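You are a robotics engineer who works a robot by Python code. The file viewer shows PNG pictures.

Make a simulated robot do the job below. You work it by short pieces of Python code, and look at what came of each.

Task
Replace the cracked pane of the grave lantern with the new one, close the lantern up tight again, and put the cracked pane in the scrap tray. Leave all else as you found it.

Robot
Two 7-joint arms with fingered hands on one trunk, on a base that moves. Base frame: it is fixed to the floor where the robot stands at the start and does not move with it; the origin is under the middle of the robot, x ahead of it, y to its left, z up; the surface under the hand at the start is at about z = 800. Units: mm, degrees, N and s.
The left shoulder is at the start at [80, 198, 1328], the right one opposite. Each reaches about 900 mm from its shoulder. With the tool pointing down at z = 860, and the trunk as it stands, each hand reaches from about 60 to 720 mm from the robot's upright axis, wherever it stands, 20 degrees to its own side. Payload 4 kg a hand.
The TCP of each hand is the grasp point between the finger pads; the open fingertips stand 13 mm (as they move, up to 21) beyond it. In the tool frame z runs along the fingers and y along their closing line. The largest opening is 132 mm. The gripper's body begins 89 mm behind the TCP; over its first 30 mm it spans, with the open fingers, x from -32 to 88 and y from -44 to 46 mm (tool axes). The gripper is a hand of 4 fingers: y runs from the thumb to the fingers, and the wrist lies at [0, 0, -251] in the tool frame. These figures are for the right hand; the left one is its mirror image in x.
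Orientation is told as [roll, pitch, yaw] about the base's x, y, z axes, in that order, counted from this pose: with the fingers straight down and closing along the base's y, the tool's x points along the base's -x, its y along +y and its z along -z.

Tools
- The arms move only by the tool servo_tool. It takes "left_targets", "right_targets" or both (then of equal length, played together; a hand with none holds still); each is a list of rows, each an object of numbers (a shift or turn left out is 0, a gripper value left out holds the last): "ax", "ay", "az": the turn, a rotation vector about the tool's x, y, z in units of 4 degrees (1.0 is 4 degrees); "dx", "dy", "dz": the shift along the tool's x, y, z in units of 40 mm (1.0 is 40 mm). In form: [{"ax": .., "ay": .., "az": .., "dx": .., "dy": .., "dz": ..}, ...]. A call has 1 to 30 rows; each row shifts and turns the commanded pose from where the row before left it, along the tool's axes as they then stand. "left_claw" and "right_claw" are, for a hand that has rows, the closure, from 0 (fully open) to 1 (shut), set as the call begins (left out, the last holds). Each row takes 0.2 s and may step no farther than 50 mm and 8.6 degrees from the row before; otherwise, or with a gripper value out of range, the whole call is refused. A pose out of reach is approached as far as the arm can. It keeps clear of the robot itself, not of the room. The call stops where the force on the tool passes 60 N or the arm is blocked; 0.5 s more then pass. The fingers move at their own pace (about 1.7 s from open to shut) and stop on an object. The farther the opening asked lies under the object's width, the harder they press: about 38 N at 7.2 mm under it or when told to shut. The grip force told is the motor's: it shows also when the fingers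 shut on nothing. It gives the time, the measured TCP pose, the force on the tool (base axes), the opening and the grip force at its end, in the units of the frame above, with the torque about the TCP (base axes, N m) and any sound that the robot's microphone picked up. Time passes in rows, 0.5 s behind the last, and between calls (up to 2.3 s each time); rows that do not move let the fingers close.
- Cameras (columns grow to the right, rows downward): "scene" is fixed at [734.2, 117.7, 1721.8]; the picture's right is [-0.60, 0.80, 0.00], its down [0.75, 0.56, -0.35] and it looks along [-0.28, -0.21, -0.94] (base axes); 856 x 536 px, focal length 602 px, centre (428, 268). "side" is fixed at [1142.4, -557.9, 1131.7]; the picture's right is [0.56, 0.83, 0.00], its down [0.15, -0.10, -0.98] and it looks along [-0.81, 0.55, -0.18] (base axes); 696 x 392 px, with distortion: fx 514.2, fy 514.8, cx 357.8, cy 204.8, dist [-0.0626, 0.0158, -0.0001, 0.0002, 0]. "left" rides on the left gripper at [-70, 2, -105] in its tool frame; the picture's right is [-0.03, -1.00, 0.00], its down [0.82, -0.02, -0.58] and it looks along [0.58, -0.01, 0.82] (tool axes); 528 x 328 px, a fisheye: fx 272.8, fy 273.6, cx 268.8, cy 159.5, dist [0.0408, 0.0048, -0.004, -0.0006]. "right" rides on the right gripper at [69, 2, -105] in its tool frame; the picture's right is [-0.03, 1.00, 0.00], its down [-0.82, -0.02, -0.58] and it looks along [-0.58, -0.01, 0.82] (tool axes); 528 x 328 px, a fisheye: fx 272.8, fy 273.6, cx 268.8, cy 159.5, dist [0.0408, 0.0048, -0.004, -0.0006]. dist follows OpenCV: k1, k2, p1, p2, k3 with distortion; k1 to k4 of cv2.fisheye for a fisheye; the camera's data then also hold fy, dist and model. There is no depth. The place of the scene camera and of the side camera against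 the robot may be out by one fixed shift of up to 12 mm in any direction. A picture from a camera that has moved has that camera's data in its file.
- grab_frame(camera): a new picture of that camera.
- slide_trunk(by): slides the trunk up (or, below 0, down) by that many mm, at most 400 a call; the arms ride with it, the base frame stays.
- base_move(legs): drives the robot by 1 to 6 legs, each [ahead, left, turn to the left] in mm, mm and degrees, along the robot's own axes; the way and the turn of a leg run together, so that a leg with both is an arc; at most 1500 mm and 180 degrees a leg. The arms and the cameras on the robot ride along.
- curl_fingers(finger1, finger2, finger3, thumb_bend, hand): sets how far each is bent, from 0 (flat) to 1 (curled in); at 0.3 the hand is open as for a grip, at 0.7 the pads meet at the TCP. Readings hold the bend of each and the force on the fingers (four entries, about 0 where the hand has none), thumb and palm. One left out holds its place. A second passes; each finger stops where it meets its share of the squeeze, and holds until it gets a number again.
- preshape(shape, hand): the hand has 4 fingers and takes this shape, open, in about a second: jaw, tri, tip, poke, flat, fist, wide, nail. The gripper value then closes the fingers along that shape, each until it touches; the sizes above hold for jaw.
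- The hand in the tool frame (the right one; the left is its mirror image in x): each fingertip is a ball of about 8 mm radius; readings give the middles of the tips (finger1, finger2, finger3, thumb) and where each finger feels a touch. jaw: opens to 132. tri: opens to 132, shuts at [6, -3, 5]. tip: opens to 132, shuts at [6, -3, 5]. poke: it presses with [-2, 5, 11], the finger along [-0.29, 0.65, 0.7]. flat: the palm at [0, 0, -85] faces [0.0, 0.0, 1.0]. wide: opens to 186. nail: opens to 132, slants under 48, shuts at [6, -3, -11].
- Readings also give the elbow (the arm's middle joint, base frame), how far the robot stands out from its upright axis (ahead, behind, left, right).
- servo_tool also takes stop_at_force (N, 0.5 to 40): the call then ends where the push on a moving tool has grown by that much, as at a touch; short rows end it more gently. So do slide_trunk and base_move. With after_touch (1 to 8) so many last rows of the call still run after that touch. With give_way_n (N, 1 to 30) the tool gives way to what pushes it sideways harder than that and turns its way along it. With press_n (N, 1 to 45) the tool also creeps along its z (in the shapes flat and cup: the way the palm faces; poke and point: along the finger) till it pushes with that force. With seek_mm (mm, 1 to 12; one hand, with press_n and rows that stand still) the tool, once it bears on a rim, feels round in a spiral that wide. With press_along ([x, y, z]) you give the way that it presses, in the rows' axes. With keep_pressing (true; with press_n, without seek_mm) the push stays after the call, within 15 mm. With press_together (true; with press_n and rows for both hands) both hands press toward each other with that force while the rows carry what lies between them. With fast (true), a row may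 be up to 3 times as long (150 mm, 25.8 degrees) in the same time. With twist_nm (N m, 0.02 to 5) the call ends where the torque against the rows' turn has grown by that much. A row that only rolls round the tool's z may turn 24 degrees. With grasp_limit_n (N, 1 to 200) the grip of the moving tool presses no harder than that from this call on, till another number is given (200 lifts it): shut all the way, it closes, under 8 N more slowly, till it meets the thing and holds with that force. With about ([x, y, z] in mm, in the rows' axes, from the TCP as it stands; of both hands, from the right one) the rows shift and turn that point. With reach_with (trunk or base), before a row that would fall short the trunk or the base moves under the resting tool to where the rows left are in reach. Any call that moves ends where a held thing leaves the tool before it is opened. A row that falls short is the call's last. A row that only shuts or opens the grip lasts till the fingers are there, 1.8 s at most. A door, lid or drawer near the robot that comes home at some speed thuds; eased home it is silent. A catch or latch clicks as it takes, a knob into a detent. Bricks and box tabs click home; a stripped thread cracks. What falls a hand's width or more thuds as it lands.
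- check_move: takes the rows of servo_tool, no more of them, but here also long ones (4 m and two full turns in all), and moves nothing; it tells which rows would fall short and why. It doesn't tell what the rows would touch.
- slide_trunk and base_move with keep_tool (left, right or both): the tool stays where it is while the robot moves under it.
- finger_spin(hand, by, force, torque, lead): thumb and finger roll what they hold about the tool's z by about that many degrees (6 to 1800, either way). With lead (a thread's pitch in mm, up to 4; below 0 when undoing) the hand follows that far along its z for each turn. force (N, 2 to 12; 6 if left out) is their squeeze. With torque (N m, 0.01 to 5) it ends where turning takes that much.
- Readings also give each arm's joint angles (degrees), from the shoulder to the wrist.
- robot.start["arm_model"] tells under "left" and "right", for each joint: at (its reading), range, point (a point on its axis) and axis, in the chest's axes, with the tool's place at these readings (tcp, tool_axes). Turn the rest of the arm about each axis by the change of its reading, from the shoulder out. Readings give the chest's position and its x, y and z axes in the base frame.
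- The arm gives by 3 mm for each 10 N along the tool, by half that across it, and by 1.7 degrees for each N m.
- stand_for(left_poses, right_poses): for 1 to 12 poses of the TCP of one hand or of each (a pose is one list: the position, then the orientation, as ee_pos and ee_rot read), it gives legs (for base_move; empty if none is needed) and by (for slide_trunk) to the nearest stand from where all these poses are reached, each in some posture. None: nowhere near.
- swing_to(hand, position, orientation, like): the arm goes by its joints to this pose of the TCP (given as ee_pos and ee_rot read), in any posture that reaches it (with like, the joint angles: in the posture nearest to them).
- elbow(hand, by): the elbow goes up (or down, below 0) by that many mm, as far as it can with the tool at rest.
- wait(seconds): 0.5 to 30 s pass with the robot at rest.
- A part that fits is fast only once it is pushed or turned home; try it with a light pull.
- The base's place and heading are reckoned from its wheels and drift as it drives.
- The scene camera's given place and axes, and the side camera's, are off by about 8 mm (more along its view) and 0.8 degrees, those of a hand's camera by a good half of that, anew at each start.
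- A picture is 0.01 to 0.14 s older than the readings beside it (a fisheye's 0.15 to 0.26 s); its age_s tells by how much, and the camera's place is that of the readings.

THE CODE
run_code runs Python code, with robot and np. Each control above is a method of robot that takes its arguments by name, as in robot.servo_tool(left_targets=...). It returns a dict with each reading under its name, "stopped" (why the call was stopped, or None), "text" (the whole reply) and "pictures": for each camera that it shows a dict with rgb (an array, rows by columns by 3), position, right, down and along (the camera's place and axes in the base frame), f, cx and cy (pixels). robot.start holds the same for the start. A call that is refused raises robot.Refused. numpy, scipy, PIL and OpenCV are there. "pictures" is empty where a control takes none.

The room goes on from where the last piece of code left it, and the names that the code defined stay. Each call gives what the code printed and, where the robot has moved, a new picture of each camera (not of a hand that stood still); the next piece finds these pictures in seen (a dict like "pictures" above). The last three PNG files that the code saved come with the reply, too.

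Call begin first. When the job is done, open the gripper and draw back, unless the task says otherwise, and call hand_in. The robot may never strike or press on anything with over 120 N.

Request:
begin()

```text
The code runs in /workdir/runs/start0.
clock: 0.0
left_ee_pos: [385.3, 51.6, 987.7]
left_ee_rot: [-0.1, 0.0, 0.0]
left_force: [0.4, 0.1, -0.1]
left_wrist_torque: [-0.01, 0.03, -0.01]
left_gripper_width: 131.8
left_grip_force: 0.0
left_shape: jaw
left_bend: [0.3, 0.3, 0.3, 0.3]
left_finger forces: [0.1, 0.0, 0.1, 0.0, 0.0, 0.0]
left_fingertips: [[-18.1, 74.4, 4.8], [18.1, 74.1, 5.1], [17.1, -73.2, 4.9], [-18.5, -73.3, 5.5]]
left_joint angles: [-25.5, -39.5, 93.5, 64.0, 106.3, 163.3, -138.2]
left_elbow: [122.6, 176.5, 1129.2]
right_ee_pos: [350.1, -395.8, 988.4]
right_ee_rot: [0.0, 0.0, 0.1]
right_force: [-0.1, 0.0, -0.6]
right_wrist_torque: [0.03, 0.0, 0.0]
right_gripper_width: 131.8
right_grip_force: 0.0
right_shape: jaw
right_bend: [0.3, 0.3, 0.3, 0.3]
right_finger forces: [0.0, 0.1, 0.1, 0.0, 0.0, 0.0]
right_fingertips: [[17.7, 74.4, 4.9], [-18.5, 73.6, 5.6], [-18.2, -74.5, 4.8], [18.1, -74.1, 5.3]]
right_joint angles: [36.4, -39.8, 93.3, 64.6, 105.8, 163.9, -20.6]
right_elbow: [120.5, -225.6, 1126.9]
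trunk travel left (down, up): [-738.0, 102.0]
robot x, y, heading: [-2.2, -0.9, -0.2]
stands out: [480.0, 275.0, 318.0, 480.0]
chest position: [2.3, -0.5, 1327.7]
chest axes: [[1.0, 0.0, -0.0012], [0.0, 1.0, 0.0006], [0.0012, -0.0006, 1.0]]
at 0 s; pictures: scene, right, left, side
```

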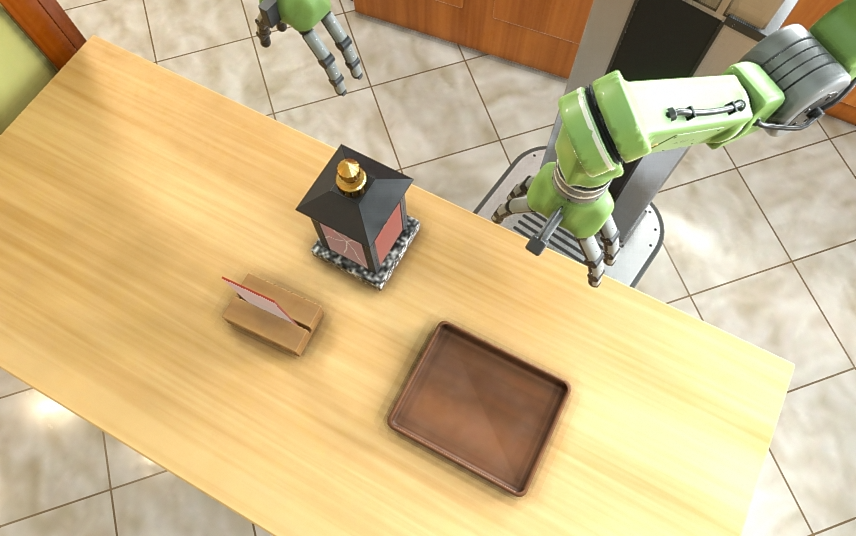

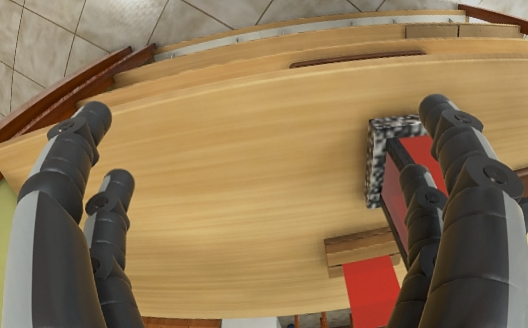

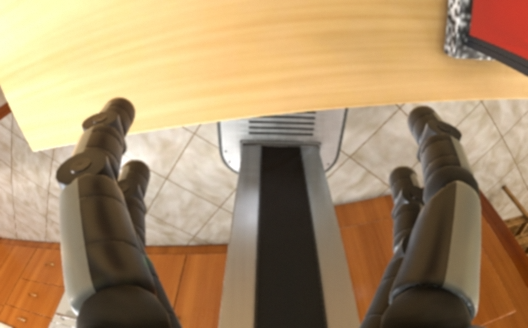

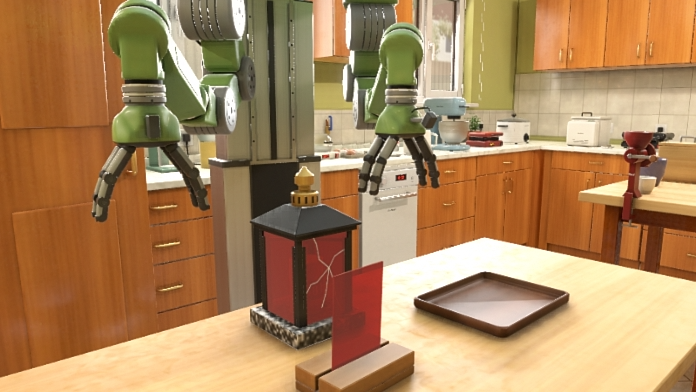

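```python
from PIL import Image
import cv2, json
print(robot.start.keys())
P=robot.start['pictures']
for k,v in P.items():
    print(k,{a:(b if a!='rgb' else b.shape) for a,b in v.items()})
def crop(p,box,s,name):
    im=Image.fromarray(p['rgb']).crop(box)
    im=im.resize((int(im.width*s),int(im.height*s)),Image.LANCZOS); im.save(name)
crop(P['scene'],(200,120,450,370),4,'a.png')
crop(P['side'],(220,140,440,392),4,'b.png')
print(robot.start['arm_model'])
```

```text
dict_keys(['stopped', 'text', 'clock', 'left_ee_pos', 'left_ee_rot', 'left_force', 'left_wrist_torque', 'left_gripper_width', 'left_grip_force', 'left_shape', 'left_bend', 'left_finger forces', 'left_fingertips', 'left_joint angles', 'left_elbow', 'right_ee_pos', 'right_ee_rot', 'right_force', 'right_wrist_torque', 'right_gripper_width', 'right_grip_force', 'right_shape', 'right_bend', 'right_finger forces', 'right_fingertips', 'right_joint angles', 'right_elbow', 'trunk travel left (down, up)', 'robot x, y, heading', 'stands out', 'chest position', 'chest axes', 'pictures', 'arm_model'])
scene {'position': array([ 734.2,  117.7, 1721.8]), 'right': array([-0.5951,  0.8036,  0.    ]), 'down': array([ 0.7532,  0.5578, -0.3488]), 'along': array([-0.2803, -0.2076, -0.9372]), 'f': 602.1, 'cx': 428.0, 'cy': 268.0, 'age_s': 0.049, 'rgb': (536, 856, 3)}
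right {'position': array([ 279.8, -396.3, 1093.6]), 'right': array([0.0256, 0.9997, 0.0014]), 'down': array([ 0.8157, -0.0216,  0.578 ]), 'along': array([ 0.5779, -0.0137, -0.816 ]), 'f': 272.8, 'cx': 268.8, 'cy': 159.5, 'fy': 273.6, 'dist': array([ 0.0408,  0.0048, -0.004 , -0.0006]), 'model': 'fisheye', 'age_s': 0.239, 'rgb': (328, 528, 3)}
left {'position': array([ 453.9,   53.4, 1093.5]), 'right': array([ 2.630e-02, -9.997e-01, -8.000e-04]), 'down': array([-0.8152, -0.0218,  0.5788]), 'along': array([-0.5786, -0.0146, -0.8154]), 'f': 272.8, 'cx': 268.8, 'cy': 159.5, 'fy': 273.6, 'dist': array([ 0.0408,  0.0048, -0.004 , -0.0006]), 'model': 'fisheye', 'age_s': 0.25, 'rgb': (328, 528, 3)}
side {'position': array([1142.4, -557.9, 1131.7]), 'right': array([0.5633, 0.8263, 0.    ]), 'down': array([ 0.1514, -0.1032, -0.9831]), 'along': array([-0.8123,  0.5537, -0.1833]), 'f': 514.2, 'cx': 357.8, 'cy': 204.8, 'fy': 514.8, 'dist': array([-0.0626,  0.0158, -0.0001,  0.0002,  0.    ]), 'model': 'radial', 'age_s': 0.027, 'rgb': (392, 696, 3)}
{'left': {'at': [-25.46, -39.54, 93.5, 63.96, 106.34, 163.31, -138.19], 'range': [[-107.0, 107.0], [-66.0, 124.0], [-26.0, 95.0], [2.0, 147.0], [-164.0, 164.0], [-164.0, 164.0], [-172.0, 172.0]], 'point': [[78.3, 198.4, 100.2], [78.5, 198.4, 0.1], [-17.9, 244.2, -129.6], [123.9, 176.7, -199.0], [217.0, 132.4, -185.0], [382.4, 53.6, -87.6], [382.5, 53.6, -157.6]], 'axis': [[-0.0012, 0.0006, 1.0], [-0.4299, -0.9029, 0.0001], [-0.4299, -0.9029, 0.0001], [-0.4299, -0.9029, 0.0001], [-0.7972, 0.3795, -0.4695], [-0.6462, 0.5776, 0.4988], [-0.0015, 0.0007, 1.0]], 'slides': [False, False, False, False, False, False, False], 'tcp': [382.8, 53.4, -338.9], 'tool_axes': [[-1.0, -0.0001, -0.0015], [-0.0001, 1.0, -0.0007], [0.0015, -0.0007, -1.0]]}, 'right':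 {'at': [36.45, -39.85, 93.35, 64.56, 105.83, 163.87, -20.62], 'range': [[-107.0, 107.0], [-66.0, 124.0], [-26.0, 95.0], [2.0, 147.0], [-164.0, 164.0], [-164.0, 164.0], [-172.0, 172.0]], 'point': [[78.3, -196.6, 100.4], [78.5, -196.7, 0.4], [-7.9, -132.9, -128.7], [118.0, -225.8, -199.5], [200.9, -287.1, -185.2], [348.1, -395.8, -87.3], [348.2, -395.8, -157.3]], 'axis': [[0.0012, -0.0006, -1.0], [-0.5941, -0.8044, -0.0002], [-0.5941, -0.8044, -0.0002], [-0.5941, -0.8044, -0.0002], [0.7093, -0.524, 0.4716], [0.8112, -0.3054, -0.4987], [0.0015, -0.0008, -1.0]], 'slides': [False, False, False, False, False, False, False], 'tcp': [348.4, -396.0, -338.7], 'tool_axes': [[-1.0, 0.0001, -0.0015], [0.0001, 1.0, -0.0008], [0.0015, -0.0008, -1.0]]}}
at 0 s; pictures: a.png, b.png
```

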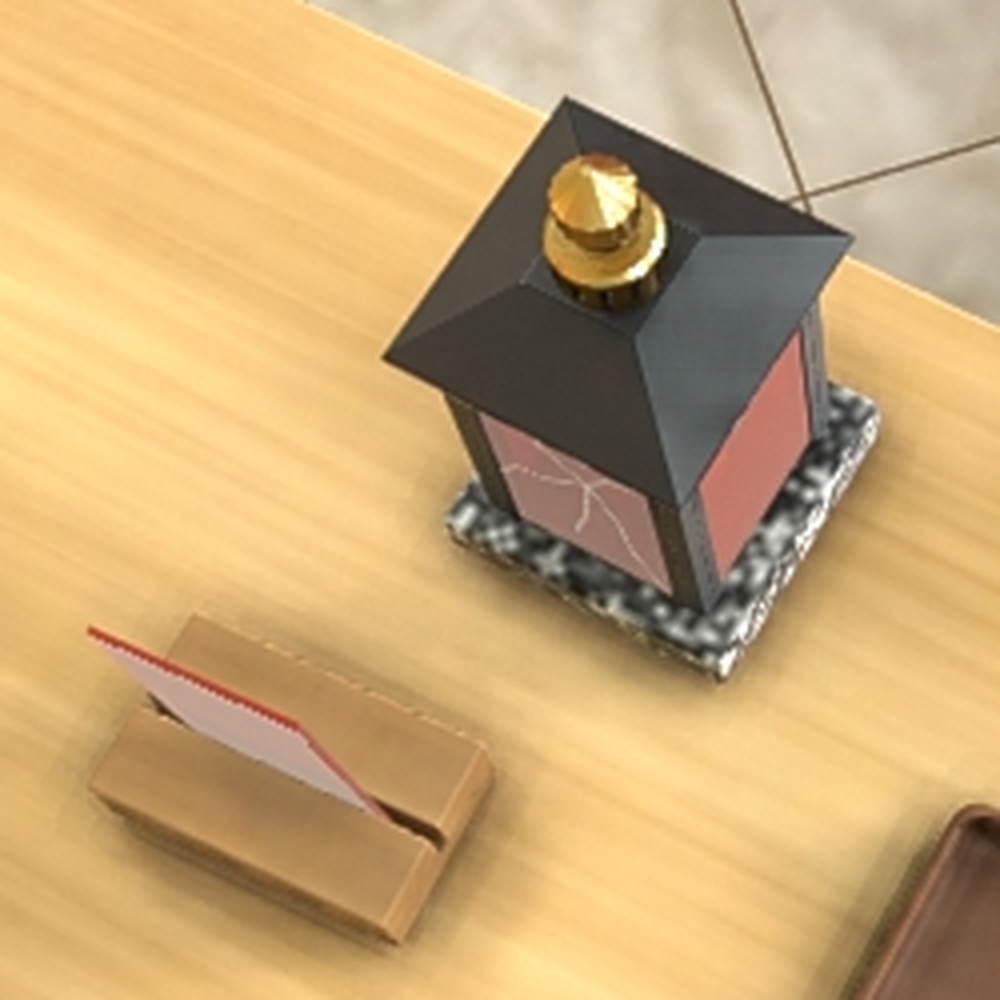

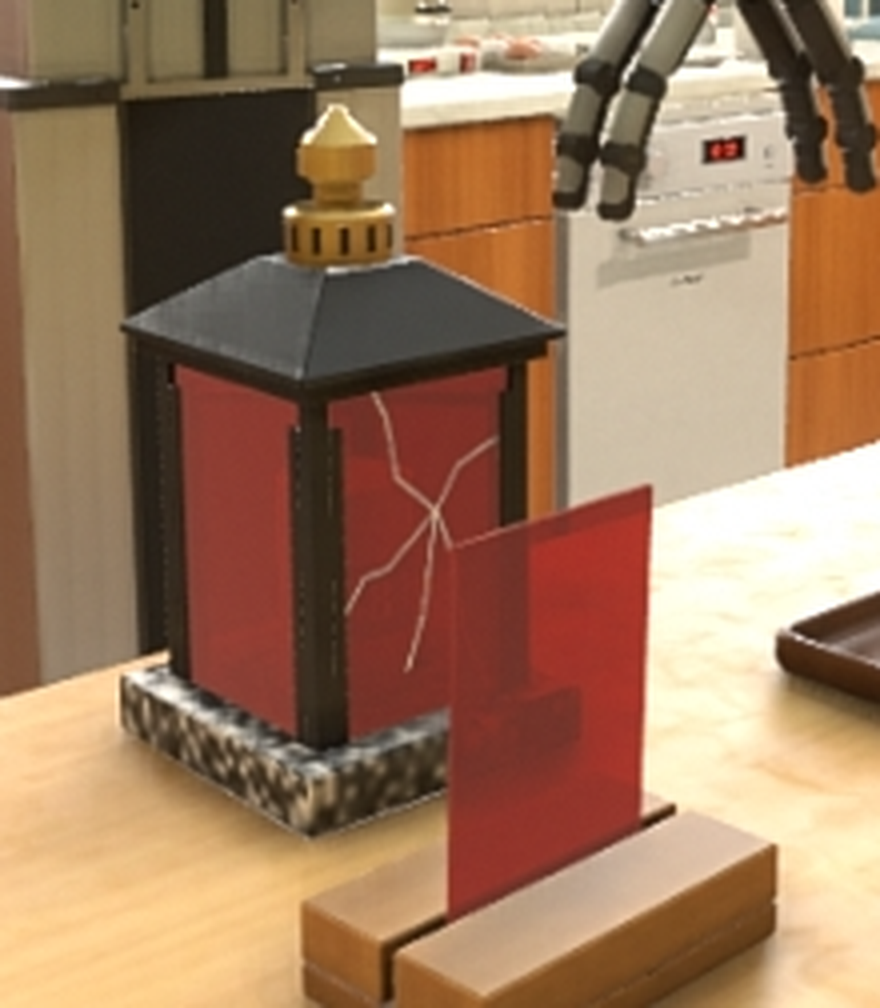

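```python
from scipy.spatial.transform import Rotation as Rot
np.set_printoptions(precision=1,suppress=True,linewidth=150)
def ray(p,u,v):
    K=np.array([[p['f'],0,p['cx']],[0,p.get('fy',p['f']),p['cy']],[0,0,1.]])
    pt=np.array([[[u,v]]],float)
    m=p.get('model')
    if m=='fisheye': x,y=cv2.fisheye.undistortPoints(pt,K,np.array(p['dist'],float))[0,0]
    elif m=='radial': x,y=cv2.undistortPoints(pt,K,np.array(p['dist'],float))[0,0]
    else: x,y=(u-p['cx'])/p['f'],(v-p['cy'])/p['f']
    d=x*np.array(p['right'])+y*np.array(p['down'])+np.array(p['along'])
    return np.array(p['position'],float),d/np.linalg.norm(d)
def proj(p,X):
    X=np.atleast_2d(np.array(X,float))-p['position']
    c=np.stack([X@p['right'],X@p['down'],X@p['along']],1)
    K=np.array([[p['f'],0,p['cx']],[0,p.get('fy',p['f']),p['cy']],[0,0,1.]])
    m=p.get('model')
    if m=='fisheye':
        r=np.hypot(c[:,0],c[:,1]); th=np.arctan2(r,c[:,2]); k=p['dist']
        td=th*(1+k[0]*th**2+k[1]*th**4+k[2]*th**6+k[3]*th**8)
        return np.stack([K[0,0]*td*c[:,0]/r+K[0,2],K[1,1]*td*c[:,1]/r+K[1,2]],1)
    d=np.array(p['dist'],float) if m=='radial' else np.zeros(5)
    return cv2.projectPoints(c,np.zeros(3),np.zeros(3),K,d)[0][:,0]
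def tri(*obs):
    A=np.zeros((3,3));b=np.zeros(3);R=[]
    for p,u,v in obs:
        o,d=ray(p,u,v);M=np.eye(3)-np.outer(d,d);A+=M;b+=M@o;R.append((o,M))
    X=np.linalg.solve(A,b)
    return X,np.array([np.linalg.norm(M@(X-o)) for o,M in R])
def onz(p,u,v,z):
    o,d=ray(p,u,v);return o+d*(z-o[2])/d[2]
sc,sd=P['scene'],P['side']
def A(x,y):return (sc,200+x/4-.5,120+y/4-.5)
def B(x,y):return (sd,220+x/4-.5,140+y/4-.5)
for n,a,b in [('tip',A(594,176),B(337,104)),('roof near -y',A(384,357),B(303,379)),('roof +x+y',A(679,506),B(565,330)),('roof -x-y',A(567,97),B(122,326)),
 ('base top +x-y',A(446,520),B(312,772)),('pane top -y',A(89,629),B(452,547)),('pane top +y',A(299,725),B(652,485)),('stand +x+y',A(391,927),B(777,846)),('stand +x-y',A(90,786),B(480,993))]:
    print(n,*tri(a,b))
for u,v in [(443,321),(571,381),(525,497),(387,424)]: print('tray',onz(sc,u,v,820))
for u,v in [(93,36),(795,364),(0,368),(270,535),(742,535)]: print('table',onz(sc,u,v,800))
```

```text
tip [ 478.5 -199.4 1049.4] [1.7 1.7]
roof near -y [ 546.5 -251.   967.1] [1.5 1.5]
roof +x+y [ 529.4 -133.6  966.3] [1. 1.]
roof -x-y [ 427.8 -266.4  965.7] [0.9 0.9]
base top +x-y [ 551.2 -252.2  828.5] [3. 3.]
pane top -y [ 679.1 -273.5  949.4] [2.2 2.2]
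pane top +y [ 662.5 -192.5  949.6] [1.6 1.6]
stand +x+y [ 689.4 -160.1  832.1] [3.3 3.3]
stand +x-y [ 716.5 -287.5  835.9] [3.6 3.6]
tray [521.  -11.3 820. ]
tray [482.1 196.8 820. ]
tray [658.6 230.7 820. ]
tray [695.   14.3 820. ]
table [ 459.3 -880.8  800. ]
table [248.7 462.3 800. ]
table [ 982.3 -517.9  800. ]
table [911.4 -26.8 800. ]
table [517.5 505.1 800. ]
at 0 s; pictures: none, as the robot has not moved
```

```python
R0=np.diag([-1.,1,-1])
def rpy2R(r): return Rot.from_euler('xyz',r,degrees=True).as_matrix()@R0
def R2rpy(R): return Rot.from_matrix(R@R0.T).as_euler('xyz',degrees=True)
S={'last':robot.start}
def upd(r):
    if 'right_ee_pos' in r or 'left_ee_pos' in r:
        d=dict(S['last']); d.update(r); S['last']=d
    return r
def pose(h):
    r=S['last'];return np.array(r[h+'_ee_pos'],float),rpy2R(r[h+'_ee_rot'])
def mkrows(p0,Ra,p1,Rb,step=30,astep=6,n=None):
    rv=Rot.from_matrix(Ra.T@Rb).as_rotvec()
    if n is None: n=max(1,int(np.ceil(max(np.linalg.norm(p1-p0)/step,np.degrees(np.linalg.norm(rv))/astep))))
    rows=[];R=Ra.copy();dR=Rot.from_rotvec(rv/n).as_matrix()
    for i in range(n):
        d=R.T@((p1-p0)/n)/40;a=np.degrees(rv/n)/4
        rows.append(dict(dx=float(d[0]),dy=float(d[1]),dz=float(d[2]),ax=float(a[0]),ay=float(a[1]),az=float(a[2])))
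        R=R@dR
    return rows
def show(r,h):
    r=S['last']
    print(h,'t',r['clock'],'pos',r[h+'_ee_pos'],'rot',r[h+'_ee_rot'],'F',r[h+'_force'],'T',r[h+'_wrist_torque'],'w',r[h+'_gripper_width'],'gf',r[h+'_grip_force'],'stop',r['stopped'])
def go(h,p=None,rpy=None,R=None,step=30,astep=6,claw=None,n=None,quiet=False,**kw):
    p0,Ra=pose(h)
    p1=p0 if p is None else np.array(p,float)
    Rb=R if R is not None else (Ra if rpy is None else rpy2R(rpy))
    rows=mkrows(p0,Ra,p1,Rb,step,astep,n)
    while rows:
        a={h+'_targets':rows[:30]};rows=rows[30:]
        if claw is not None:a[h+'_claw']=claw
        r=upd(robot.servo_tool(**a,**kw))
        if r['stopped']:break
    if not quiet: show(r,h)
    return r
def chk(h,p,rpy=None,R=None):
    p0,Ra=pose(h);Rb=R if R is not None else rpy2R(rpy)
    rows=mkrows(p0,Ra,np.array(p,float),Rb,40,8)[:30]
    return robot.check_move(**{h+'_targets':rows})['text']
im=sd['rgb'][150:350,240:375].astype(float)
r=np.clip((im[...,0]-70)*2.5,0,255).astype(np.uint8)
a=cv2.resize(r,None,fx=5,fy=5,interpolation=cv2.INTER_CUBIC)
Image.fromarray(a).save('a.png')
crop(sd,(275,155,335,215),14,'b.png')
print(robot.start['text'])
```

```text
clock: 0.0
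left_ee_pos: [385.3, 51.6, 987.7]
left_ee_rot: [-0.1, 0.0, 0.0]
left_force: [0.4, 0.1, -0.1]
left_wrist_torque: [-0.01, 0.03, -0.01]
left_gripper_width: 131.8
left_grip_force: 0.0
left_shape: jaw
left_bend: [0.3, 0.3, 0.3, 0.3]
left_finger forces: [0.1, 0.0, 0.1, 0.0, 0.0, 0.0]
left_fingertips: [[-18.1, 74.4, 4.8], [18.1, 74.1, 5.1], [17.1, -73.2, 4.9], [-18.5, -73.3, 5.5]]
left_joint angles: [-25.5, -39.5, 93.5, 64.0, 106.3, 163.3, -138.2]
left_elbow: [122.6, 176.5, 1129.2]
right_ee_pos: [350.1, -395.8, 988.4]
right_ee_rot: [0.0, 0.0, 0.1]
right_force: [-0.1, 0.0, -0.6]
right_wrist_torque: [0.03, 0.0, 0.0]
right_gripper_width: 131.8
right_grip_force: 0.0
right_shape: jaw
right_bend: [0.3, 0.3, 0.3, 0.3]
right_finger forces: [0.0, 0.1, 0.1, 0.0, 0.0, 0.0]
right_fingertips: [[17.7, 74.4, 4.9], [-18.5, 73.6, 5.6], [-18.2, -74.5, 4.8], [18.1, -74.1, 5.3]]
right_joint angles: [36.4, -39.8, 93.3, 64.6, 105.8, 163.9, -20.6]
right_elbow: [120.5, -225.6, 1126.9]
trunk travel left (down, up): [-738.0, 102.0]
robot x, y, heading: [-2.2, -0.9, -0.2]
stands out: [480.0, 275.0, 318.0, 480.0]
chest position: [2.3, -0.5, 1327.7]
chest axes: [[1.0, 0.0, -0.0012], [0.0, 1.0, 0.0006], [0.0012, -0.0006, 1.0]]
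at 0 s; pictures: a.png, b.png
```

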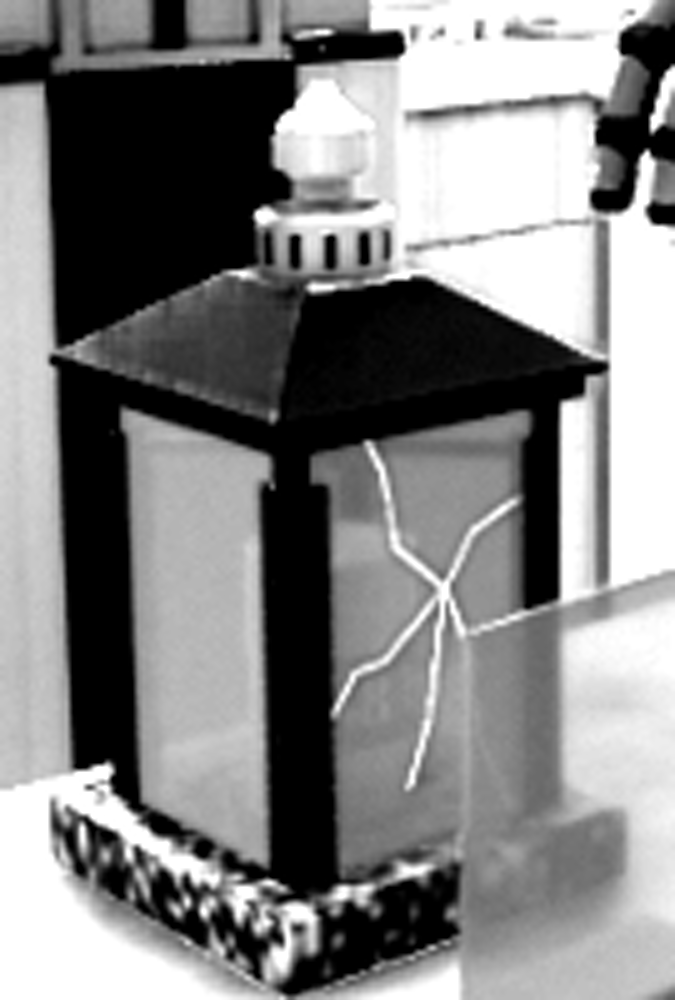

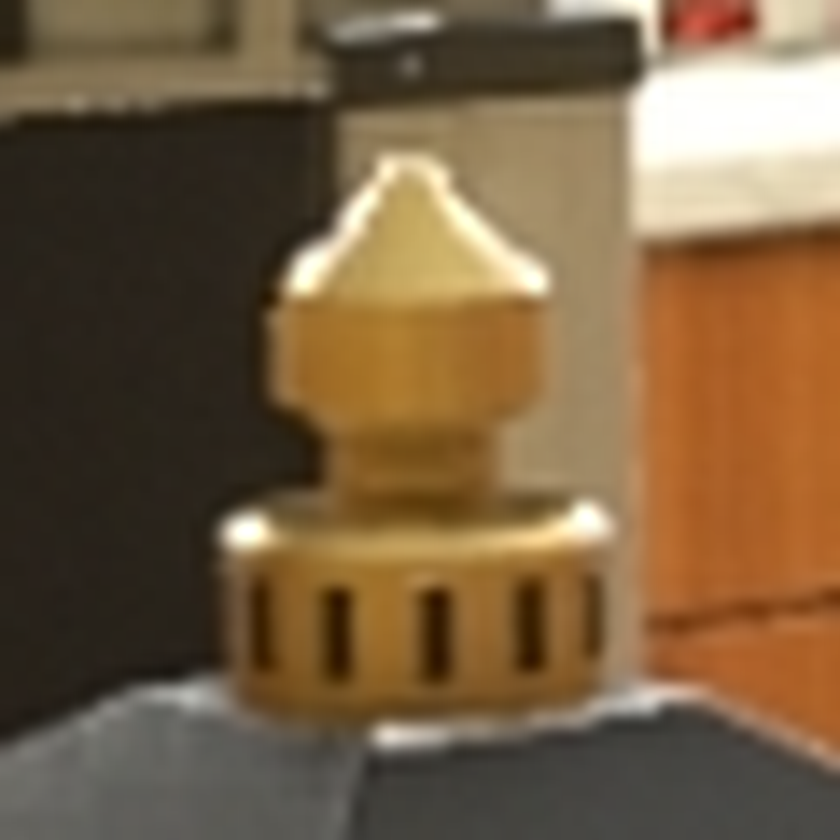

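```python
print(chk('right',[330,-260,940],[0,-20,10]))
print(chk('right',[330,-260,940],[0,0,10]))
print(chk('right',[400,-340,900],[0,-35,55]))
print(chk('right',[478,-200,1100],[0,0,8]))
print(chk('right',[670,-233,1000],[0,0,98]))
print(chk('right',[670,-233,1000],[0,0,-82]))
```

```text
right hand would fall short: row 1, 2, 3, 4 (row 1: the arm would meet the robot's body; short by 30.0 mm and 5.0 degrees; another posture of the arm reaches the last pose; with reach_with the robot looks for a place from which the rows are in reach)
right fingertips at the last pose, as now bent (base frame): [[302.0, -190.0, 930.0], [335.0, -185.0, 942.0], [361.0, -330.0, 942.0], [327.0, -336.0, 930.0]]
right hand would fall short: row 1, 2, 3, 4 (row 1: the arm would meet the robot's body; short by 29.0 mm and 2.0 degrees; the last pose is in reach with the trunk moved by 50.0 mm; with reach_with the robot looks for a place from which the rows are in reach)
right fingertips at the last pose, as now bent (base frame): [[299.0, -191.0, 935.0], [335.0, -185.0, 935.0], [360.0, -331.0, 935.0], [325.0, -337.0, 935.0]]
every row is in reach
right fingertips at the last pose, as now bent (base frame): [[332.0, -308.0, 886.0], [349.0, -284.0, 907.0], [470.0, -369.0, 907.0], [453.0, -393.0, 886.0]]
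right hand would fall short: row 1, 2, 3, 4, 5, 6, 7 (row 1: joint 3, 6 at its end (1 is at the shoulder); short by 24.0 mm and 1.0 degrees; the last pose is in reach with the trunk moved by 100.0 mm; with reach_with the robot looks for a place from which the rows are in reach)
right fingertips at the last pose, as now bent (base frame): [[450.0, -130.0, 1095.0], [485.0, -125.0, 1095.0], [506.0, -272.0, 1095.0], [470.0, -277.0, 1095.0]]
every row is in reach
right fingertips at the last pose, as now bent (base frame): [[599.0, -262.0, 996.0], [594.0, -227.0, 996.0], [741.0, -206.0, 996.0], [746.0, -242.0, 996.0]]
every row is in reach
right fingertips at the last pose, as now bent (base frame): [[740.0, -206.0, 996.0], [745.0, -242.0, 996.0], [599.0, -262.0, 996.0], [594.0, -227.0, 996.0]]
at 0 s; pictures: scene, side
```

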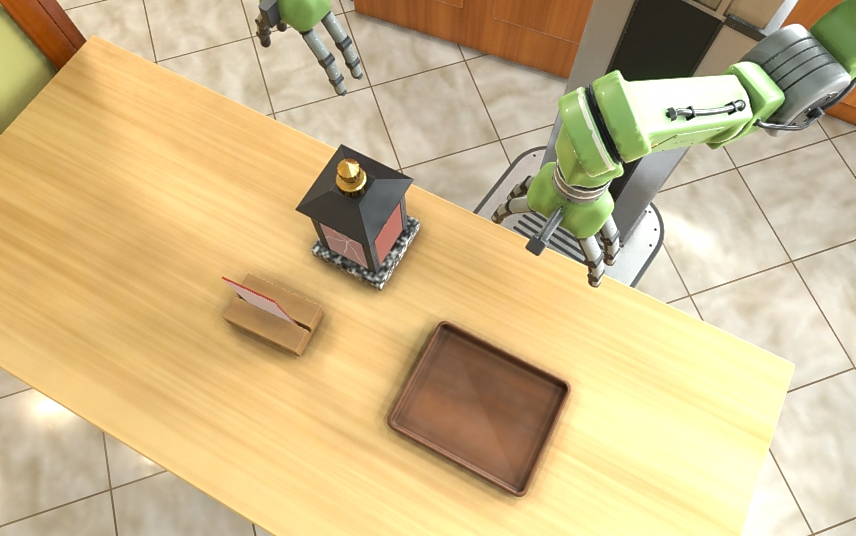

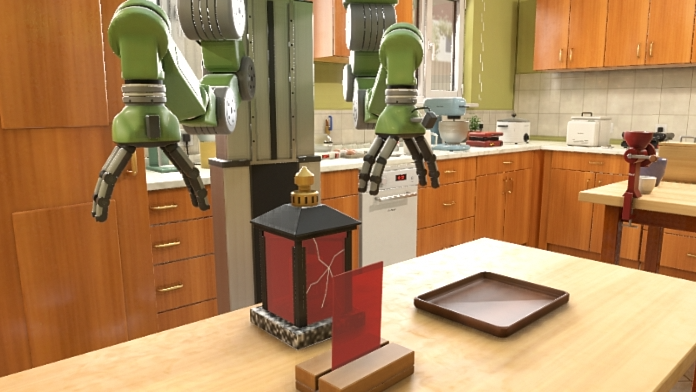

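```python
r=upd(robot.slide_trunk(by=100)); print(r['text'])
print(chk('right',[380,-350,930],[0,-35,55]))
```

```text
clock: 1.8
left_ee_pos: [385.8, 52.2, 1088.2]
left_ee_rot: [-0.1, 0.1, 0.0]
left_force: [-0.5, -0.1, -0.1]
left_wrist_torque: [-0.03, 0.01, 0.0]
left_gripper_width: 131.8
left_grip_force: 0.0
left_shape: jaw
left_bend: [0.3, 0.3, 0.3, 0.3]
left_finger forces: [0.0, 0.0, 0.0, 0.0, 0.1, 0.0]
left_fingertips: [[-18.1, 74.4, 4.8], [18.1, 74.1, 5.1], [17.1, -73.2, 4.9], [-18.5, -73.3, 5.5]]
left_joint angles: [-25.5, -40.2, 95.4, 62.4, 107.1, 162.5, -137.4]
left_elbow: [123.3, 177.6, 1231.3]
right_ee_pos: [352.8, -397.0, 1085.5]
right_ee_rot: [0.1, 0.1, 0.1]
right_force: [-0.3, 0.4, -0.1]
right_wrist_torque: [-0.02, 0.02, -0.01]
right_gripper_width: 131.8
right_grip_force: 0.1
right_shape: jaw
right_bend: [0.3, 0.3, 0.3, 0.3]
right_finger forces: [0.1, 0.1, 0.0, 0.1, 0.0, 0.1]
right_fingertips: [[17.7, 74.4, 4.9], [-18.5, 73.6, 5.6], [-18.2, -74.5, 4.8], [18.1, -74.1, 5.3]]
right_joint angles: [36.4, -40.6, 95.5, 62.9, 107.0, 162.6, -19.4]
right_elbow: [117.6, -225.6, 1227.1]
trunk travel left (down, up): [-838.0, 2.0]
robot x, y, heading: [-2.2, -0.9, -0.2]
stands out: [481.0, 275.0, 319.0, 480.0]
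chest position: [2.1, -0.8, 1423.7]
chest axes: [[1.0, 0.0, -0.0013], [0.0, 1.0, 0.0006], [0.0013, -0.0006, 1.0]]
every row is in reach
right fingertips at the last pose, as now bent (base frame): [[310.0, -317.0, 918.0], [327.0, -293.0, 939.0], [448.0, -378.0, 939.0], [431.0, -402.0, 919.0]]
at 2 s; pictures: scene, right, left, side
```

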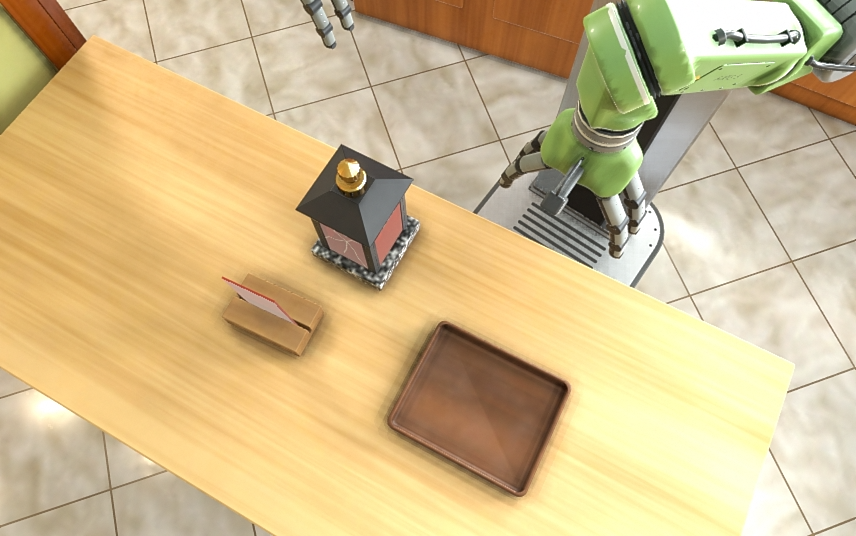

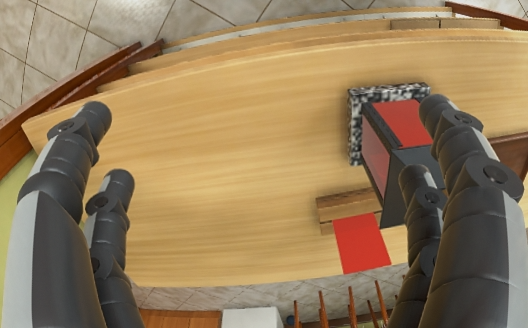

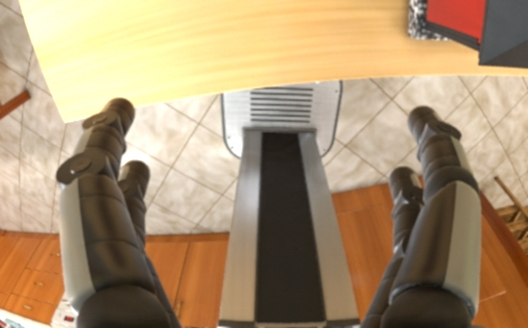

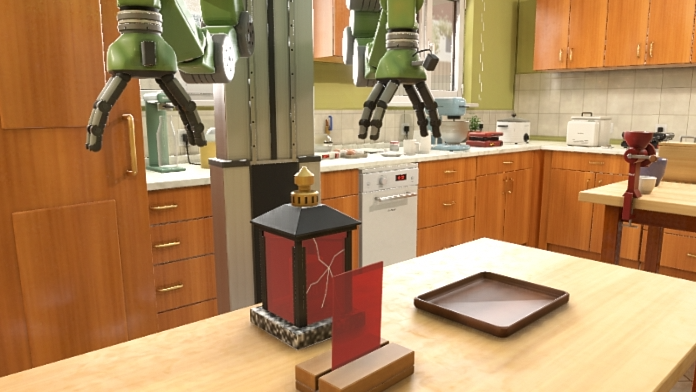

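```python
V={}
V['r0']=seen['right']
r=go('right',[385,-345,930],[0,-35,55])
robot.wait(seconds=0.5)
def grab(c):
    r=robot.grab_frame(camera=c); return r['pictures'][c]
def big(p,name,s=2.5,flip=False,box=None):
    im=Image.fromarray(p['rgb'])
    if box: im=im.crop(box)
    im=im.resize((int(im.width*s),int(im.height*s)),Image.BICUBIC)
    if flip: im=im.rotate(180)
    im.save(name)
V['r1']=grab('right'); big(V['r1'],'a.png',3,True)
```

```text
right t 5.2 pos [381.9, -345.8, 931.3] rot [-0.1, -35.0, 54.6] F [0.3, -0.2, 0.7] T [0.01, 0.01, -0.02] w 131.8 gf 0.1 stop None
at 6 s; pictures: scene, right, side, a.png
```

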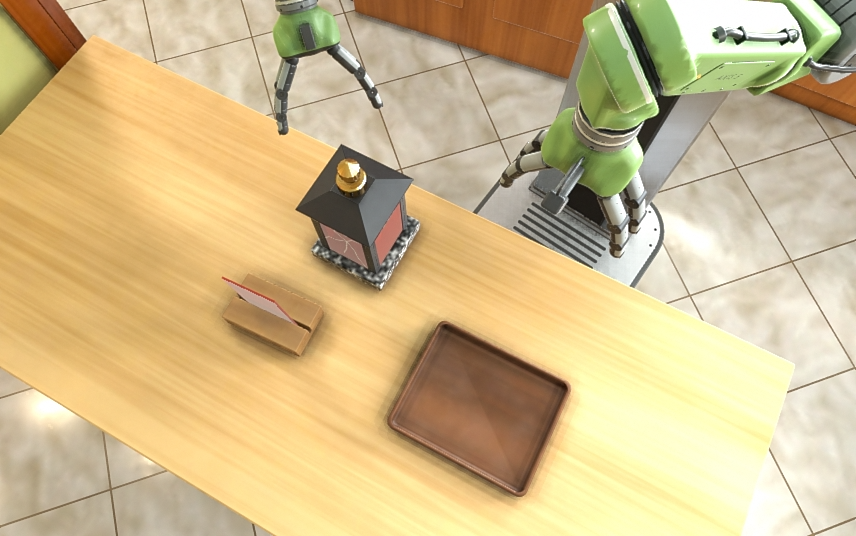

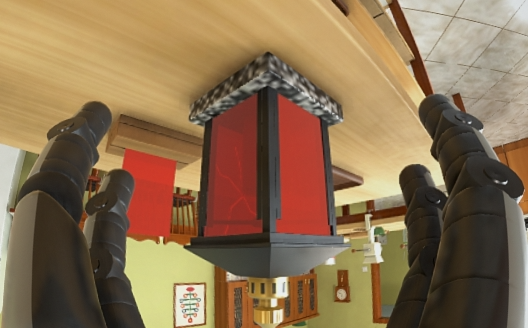

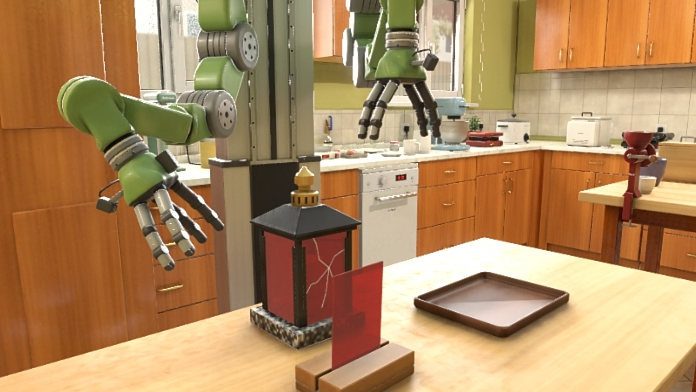

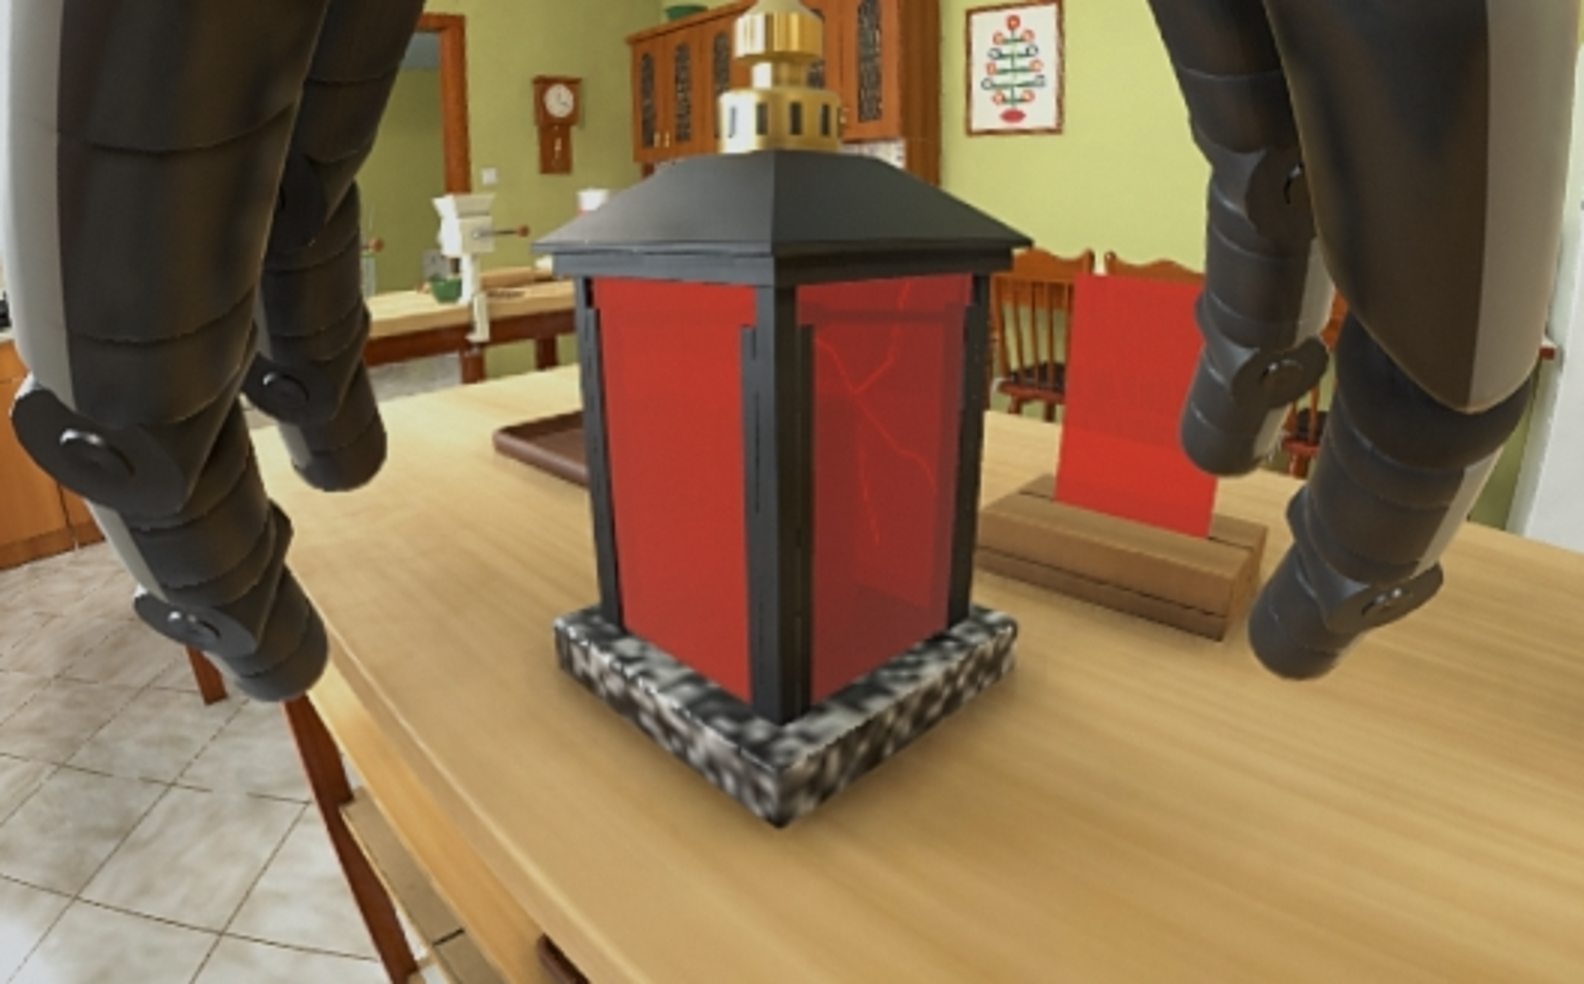

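```python
r=go('right',[400,-345,1090],[0,-10,30])
r=go('right',[440,-205,1100],[0,0,8])
r=go('right',[440,-205,1100],[0,0,8])
robot.wait(seconds=0.5)
V['r2']=grab('right'); big(V['r2'],'a.png',3,True)
print(r['right_joint angles'])
```

```text
right t 7.4 pos [397.2, -342.3, 1094.2] rot [0.0, -9.9, 30.0] F [-0.7, 0.3, 0.6] T [0.02, 0.0, -0.01] w 131.8 gf 0.1 stop None
right t 9.5 pos [441.3, -208.4, 1098.7] rot [-0.2, -0.2, 8.2] F [0.5, 0.1, 0.9] T [-0.03, -0.01, 0.0] w 131.8 gf 0.1 stop None
right t 10.1 pos [438.7, -204.3, 1098.4] rot [0.2, 0.0, 8.3] F [0.4, -1.3, -0.5] T [0.03, 0.01, 0.01] w 131.8 gf 0.0 stop None
[1.3, -32.7, 92.6, 58.3, 105.0, 165.0, 5.4]
at 11 s; pictures: scene, right, side, a.png
```

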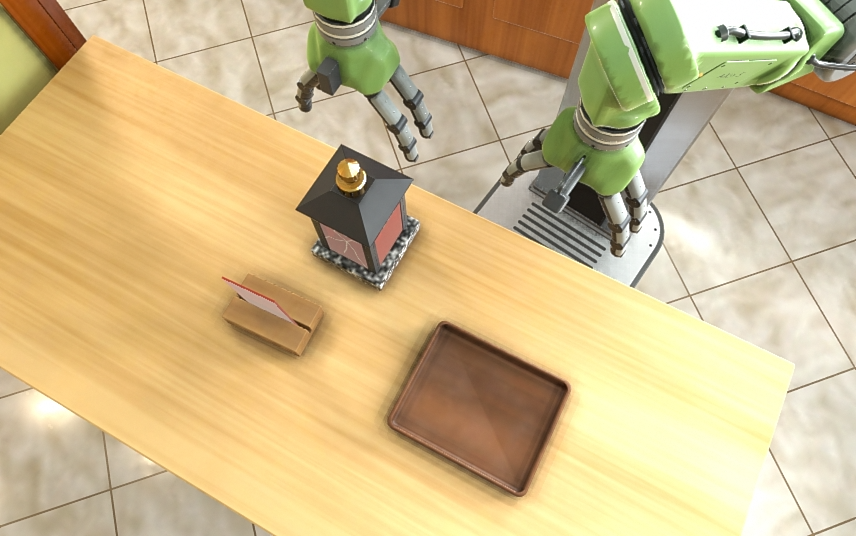

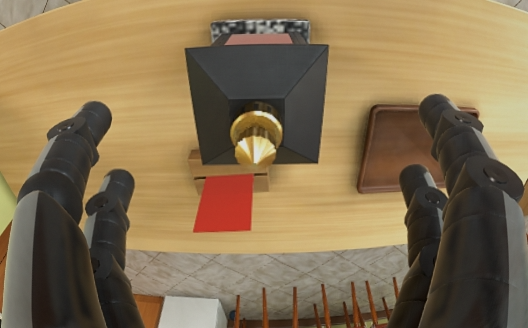

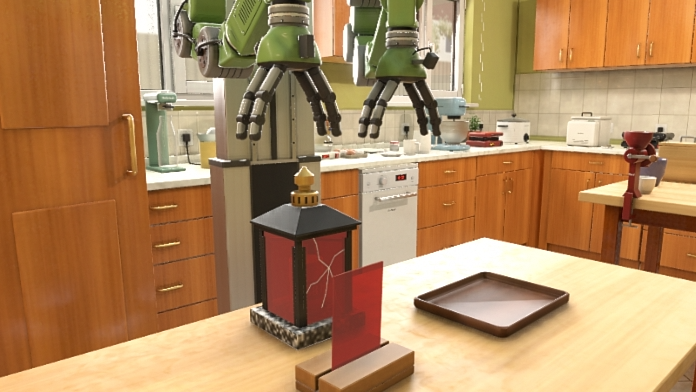

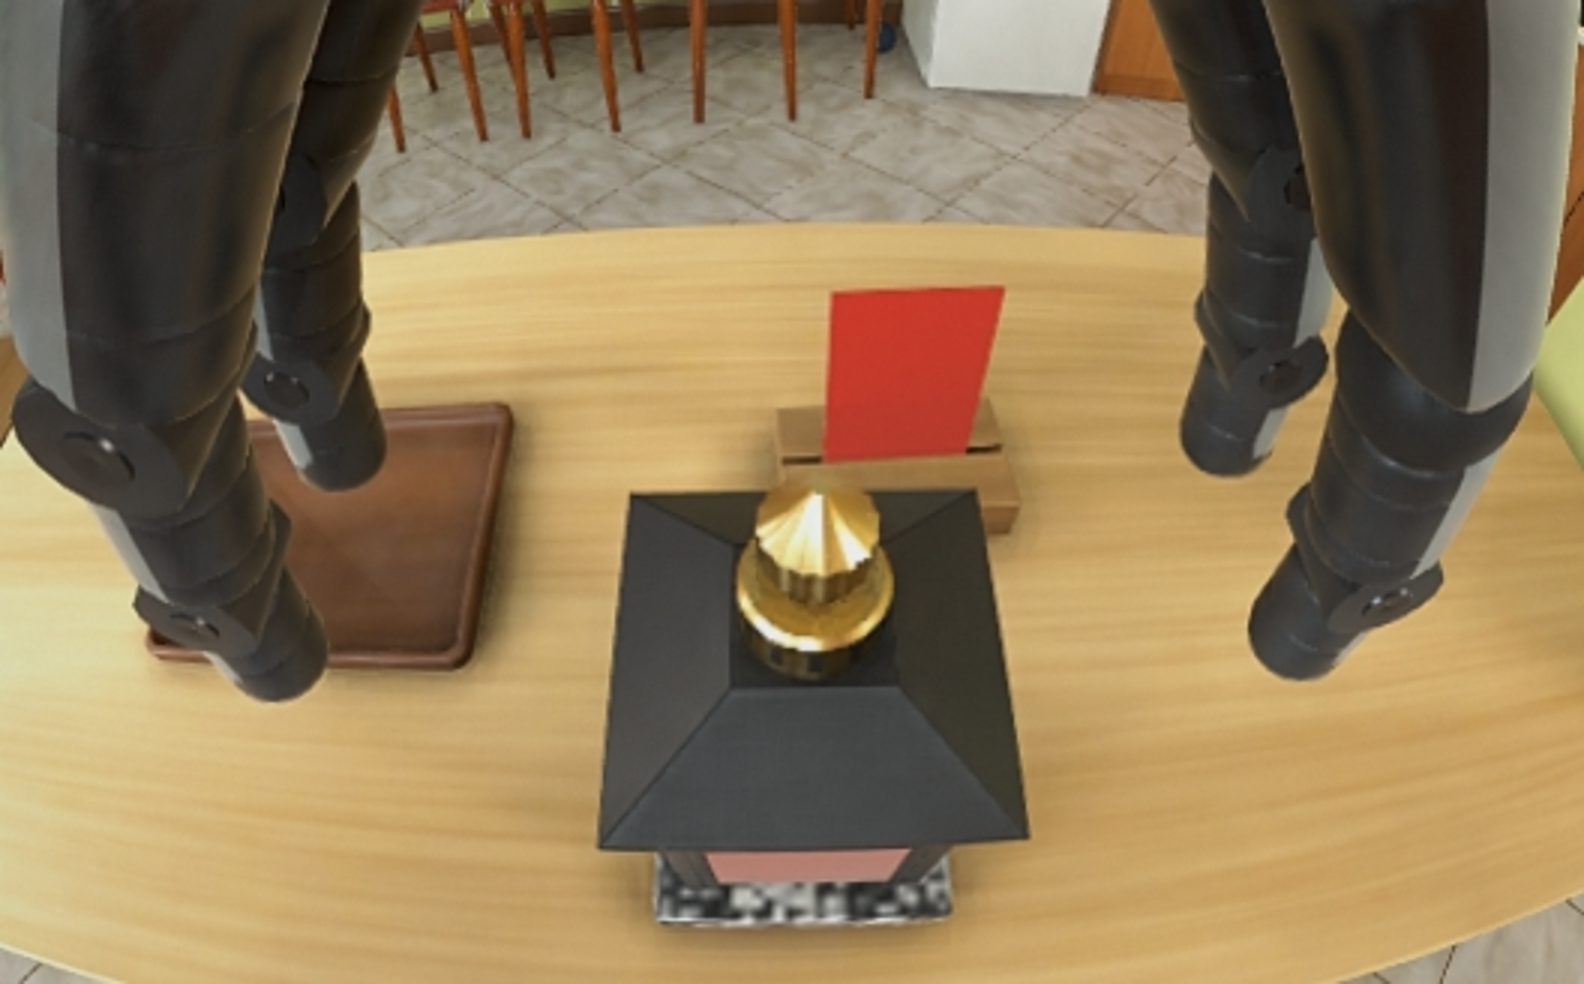

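```python
PS={}
def snap(name,h='right'):
    r=upd(robot.wait(seconds=0.5)); V[name]=grab(h); PS[name]=pose(h); return V[name]
snap('r2')
go('right',[485,-225,1100],[0,0,98],astep=8); snap('r3'); big(V['r3'],'a.png',3,True)
go('right',[485,-185,1100],[0,0,8],astep=8)
go('right',[480,-175,1100],[0,0,-82],astep=8); snap('r4'); big(V['r4'],'b.png',3,True)
go('right',[505,-190,1100],[0,0,-140],astep=8); snap('r5'); big(V['r5'],'c.png',3,True)
print(S['last']['right_joint angles'])
```

```text
right t 13.9 pos [486.4, -223.9, 1100.3] rot [0.3, 0.0, 97.7] F [-0.8, 0.5, -0.1] T [0.0, 0.04, 0.0] w 131.8 gf 0.1 stop None
right t 17.9 pos [483.0, -185.5, 1103.4] rot [-0.1, -0.2, 8.6] F [0.4, 0.3, 0.2] T [-0.02, -0.01, 0.01] w 131.8 gf 0.0 stop None
right t 20.8 pos [481.3, -175.9, 1100.0] rot [-0.1, 0.0, -82.6] F [0.2, -0.4, 0.0] T [0.01, 0.0, -0.02] w 131.8 gf 0.0 stop None
right t 23.4 pos [506.0, -190.0, 1102.1] rot [-0.1, 0.2, -140.0] F [-0.4, 0.1, -1.0] T [-0.01, -0.01, 0.01] w 131.8 gf 0.0 stop None
[-1.1, -11.3, 82.6, 47.2, 104.8, 165.1, 155.8]
at 24 s; pictures: scene, right, side, a.png, b.png, c.png
```

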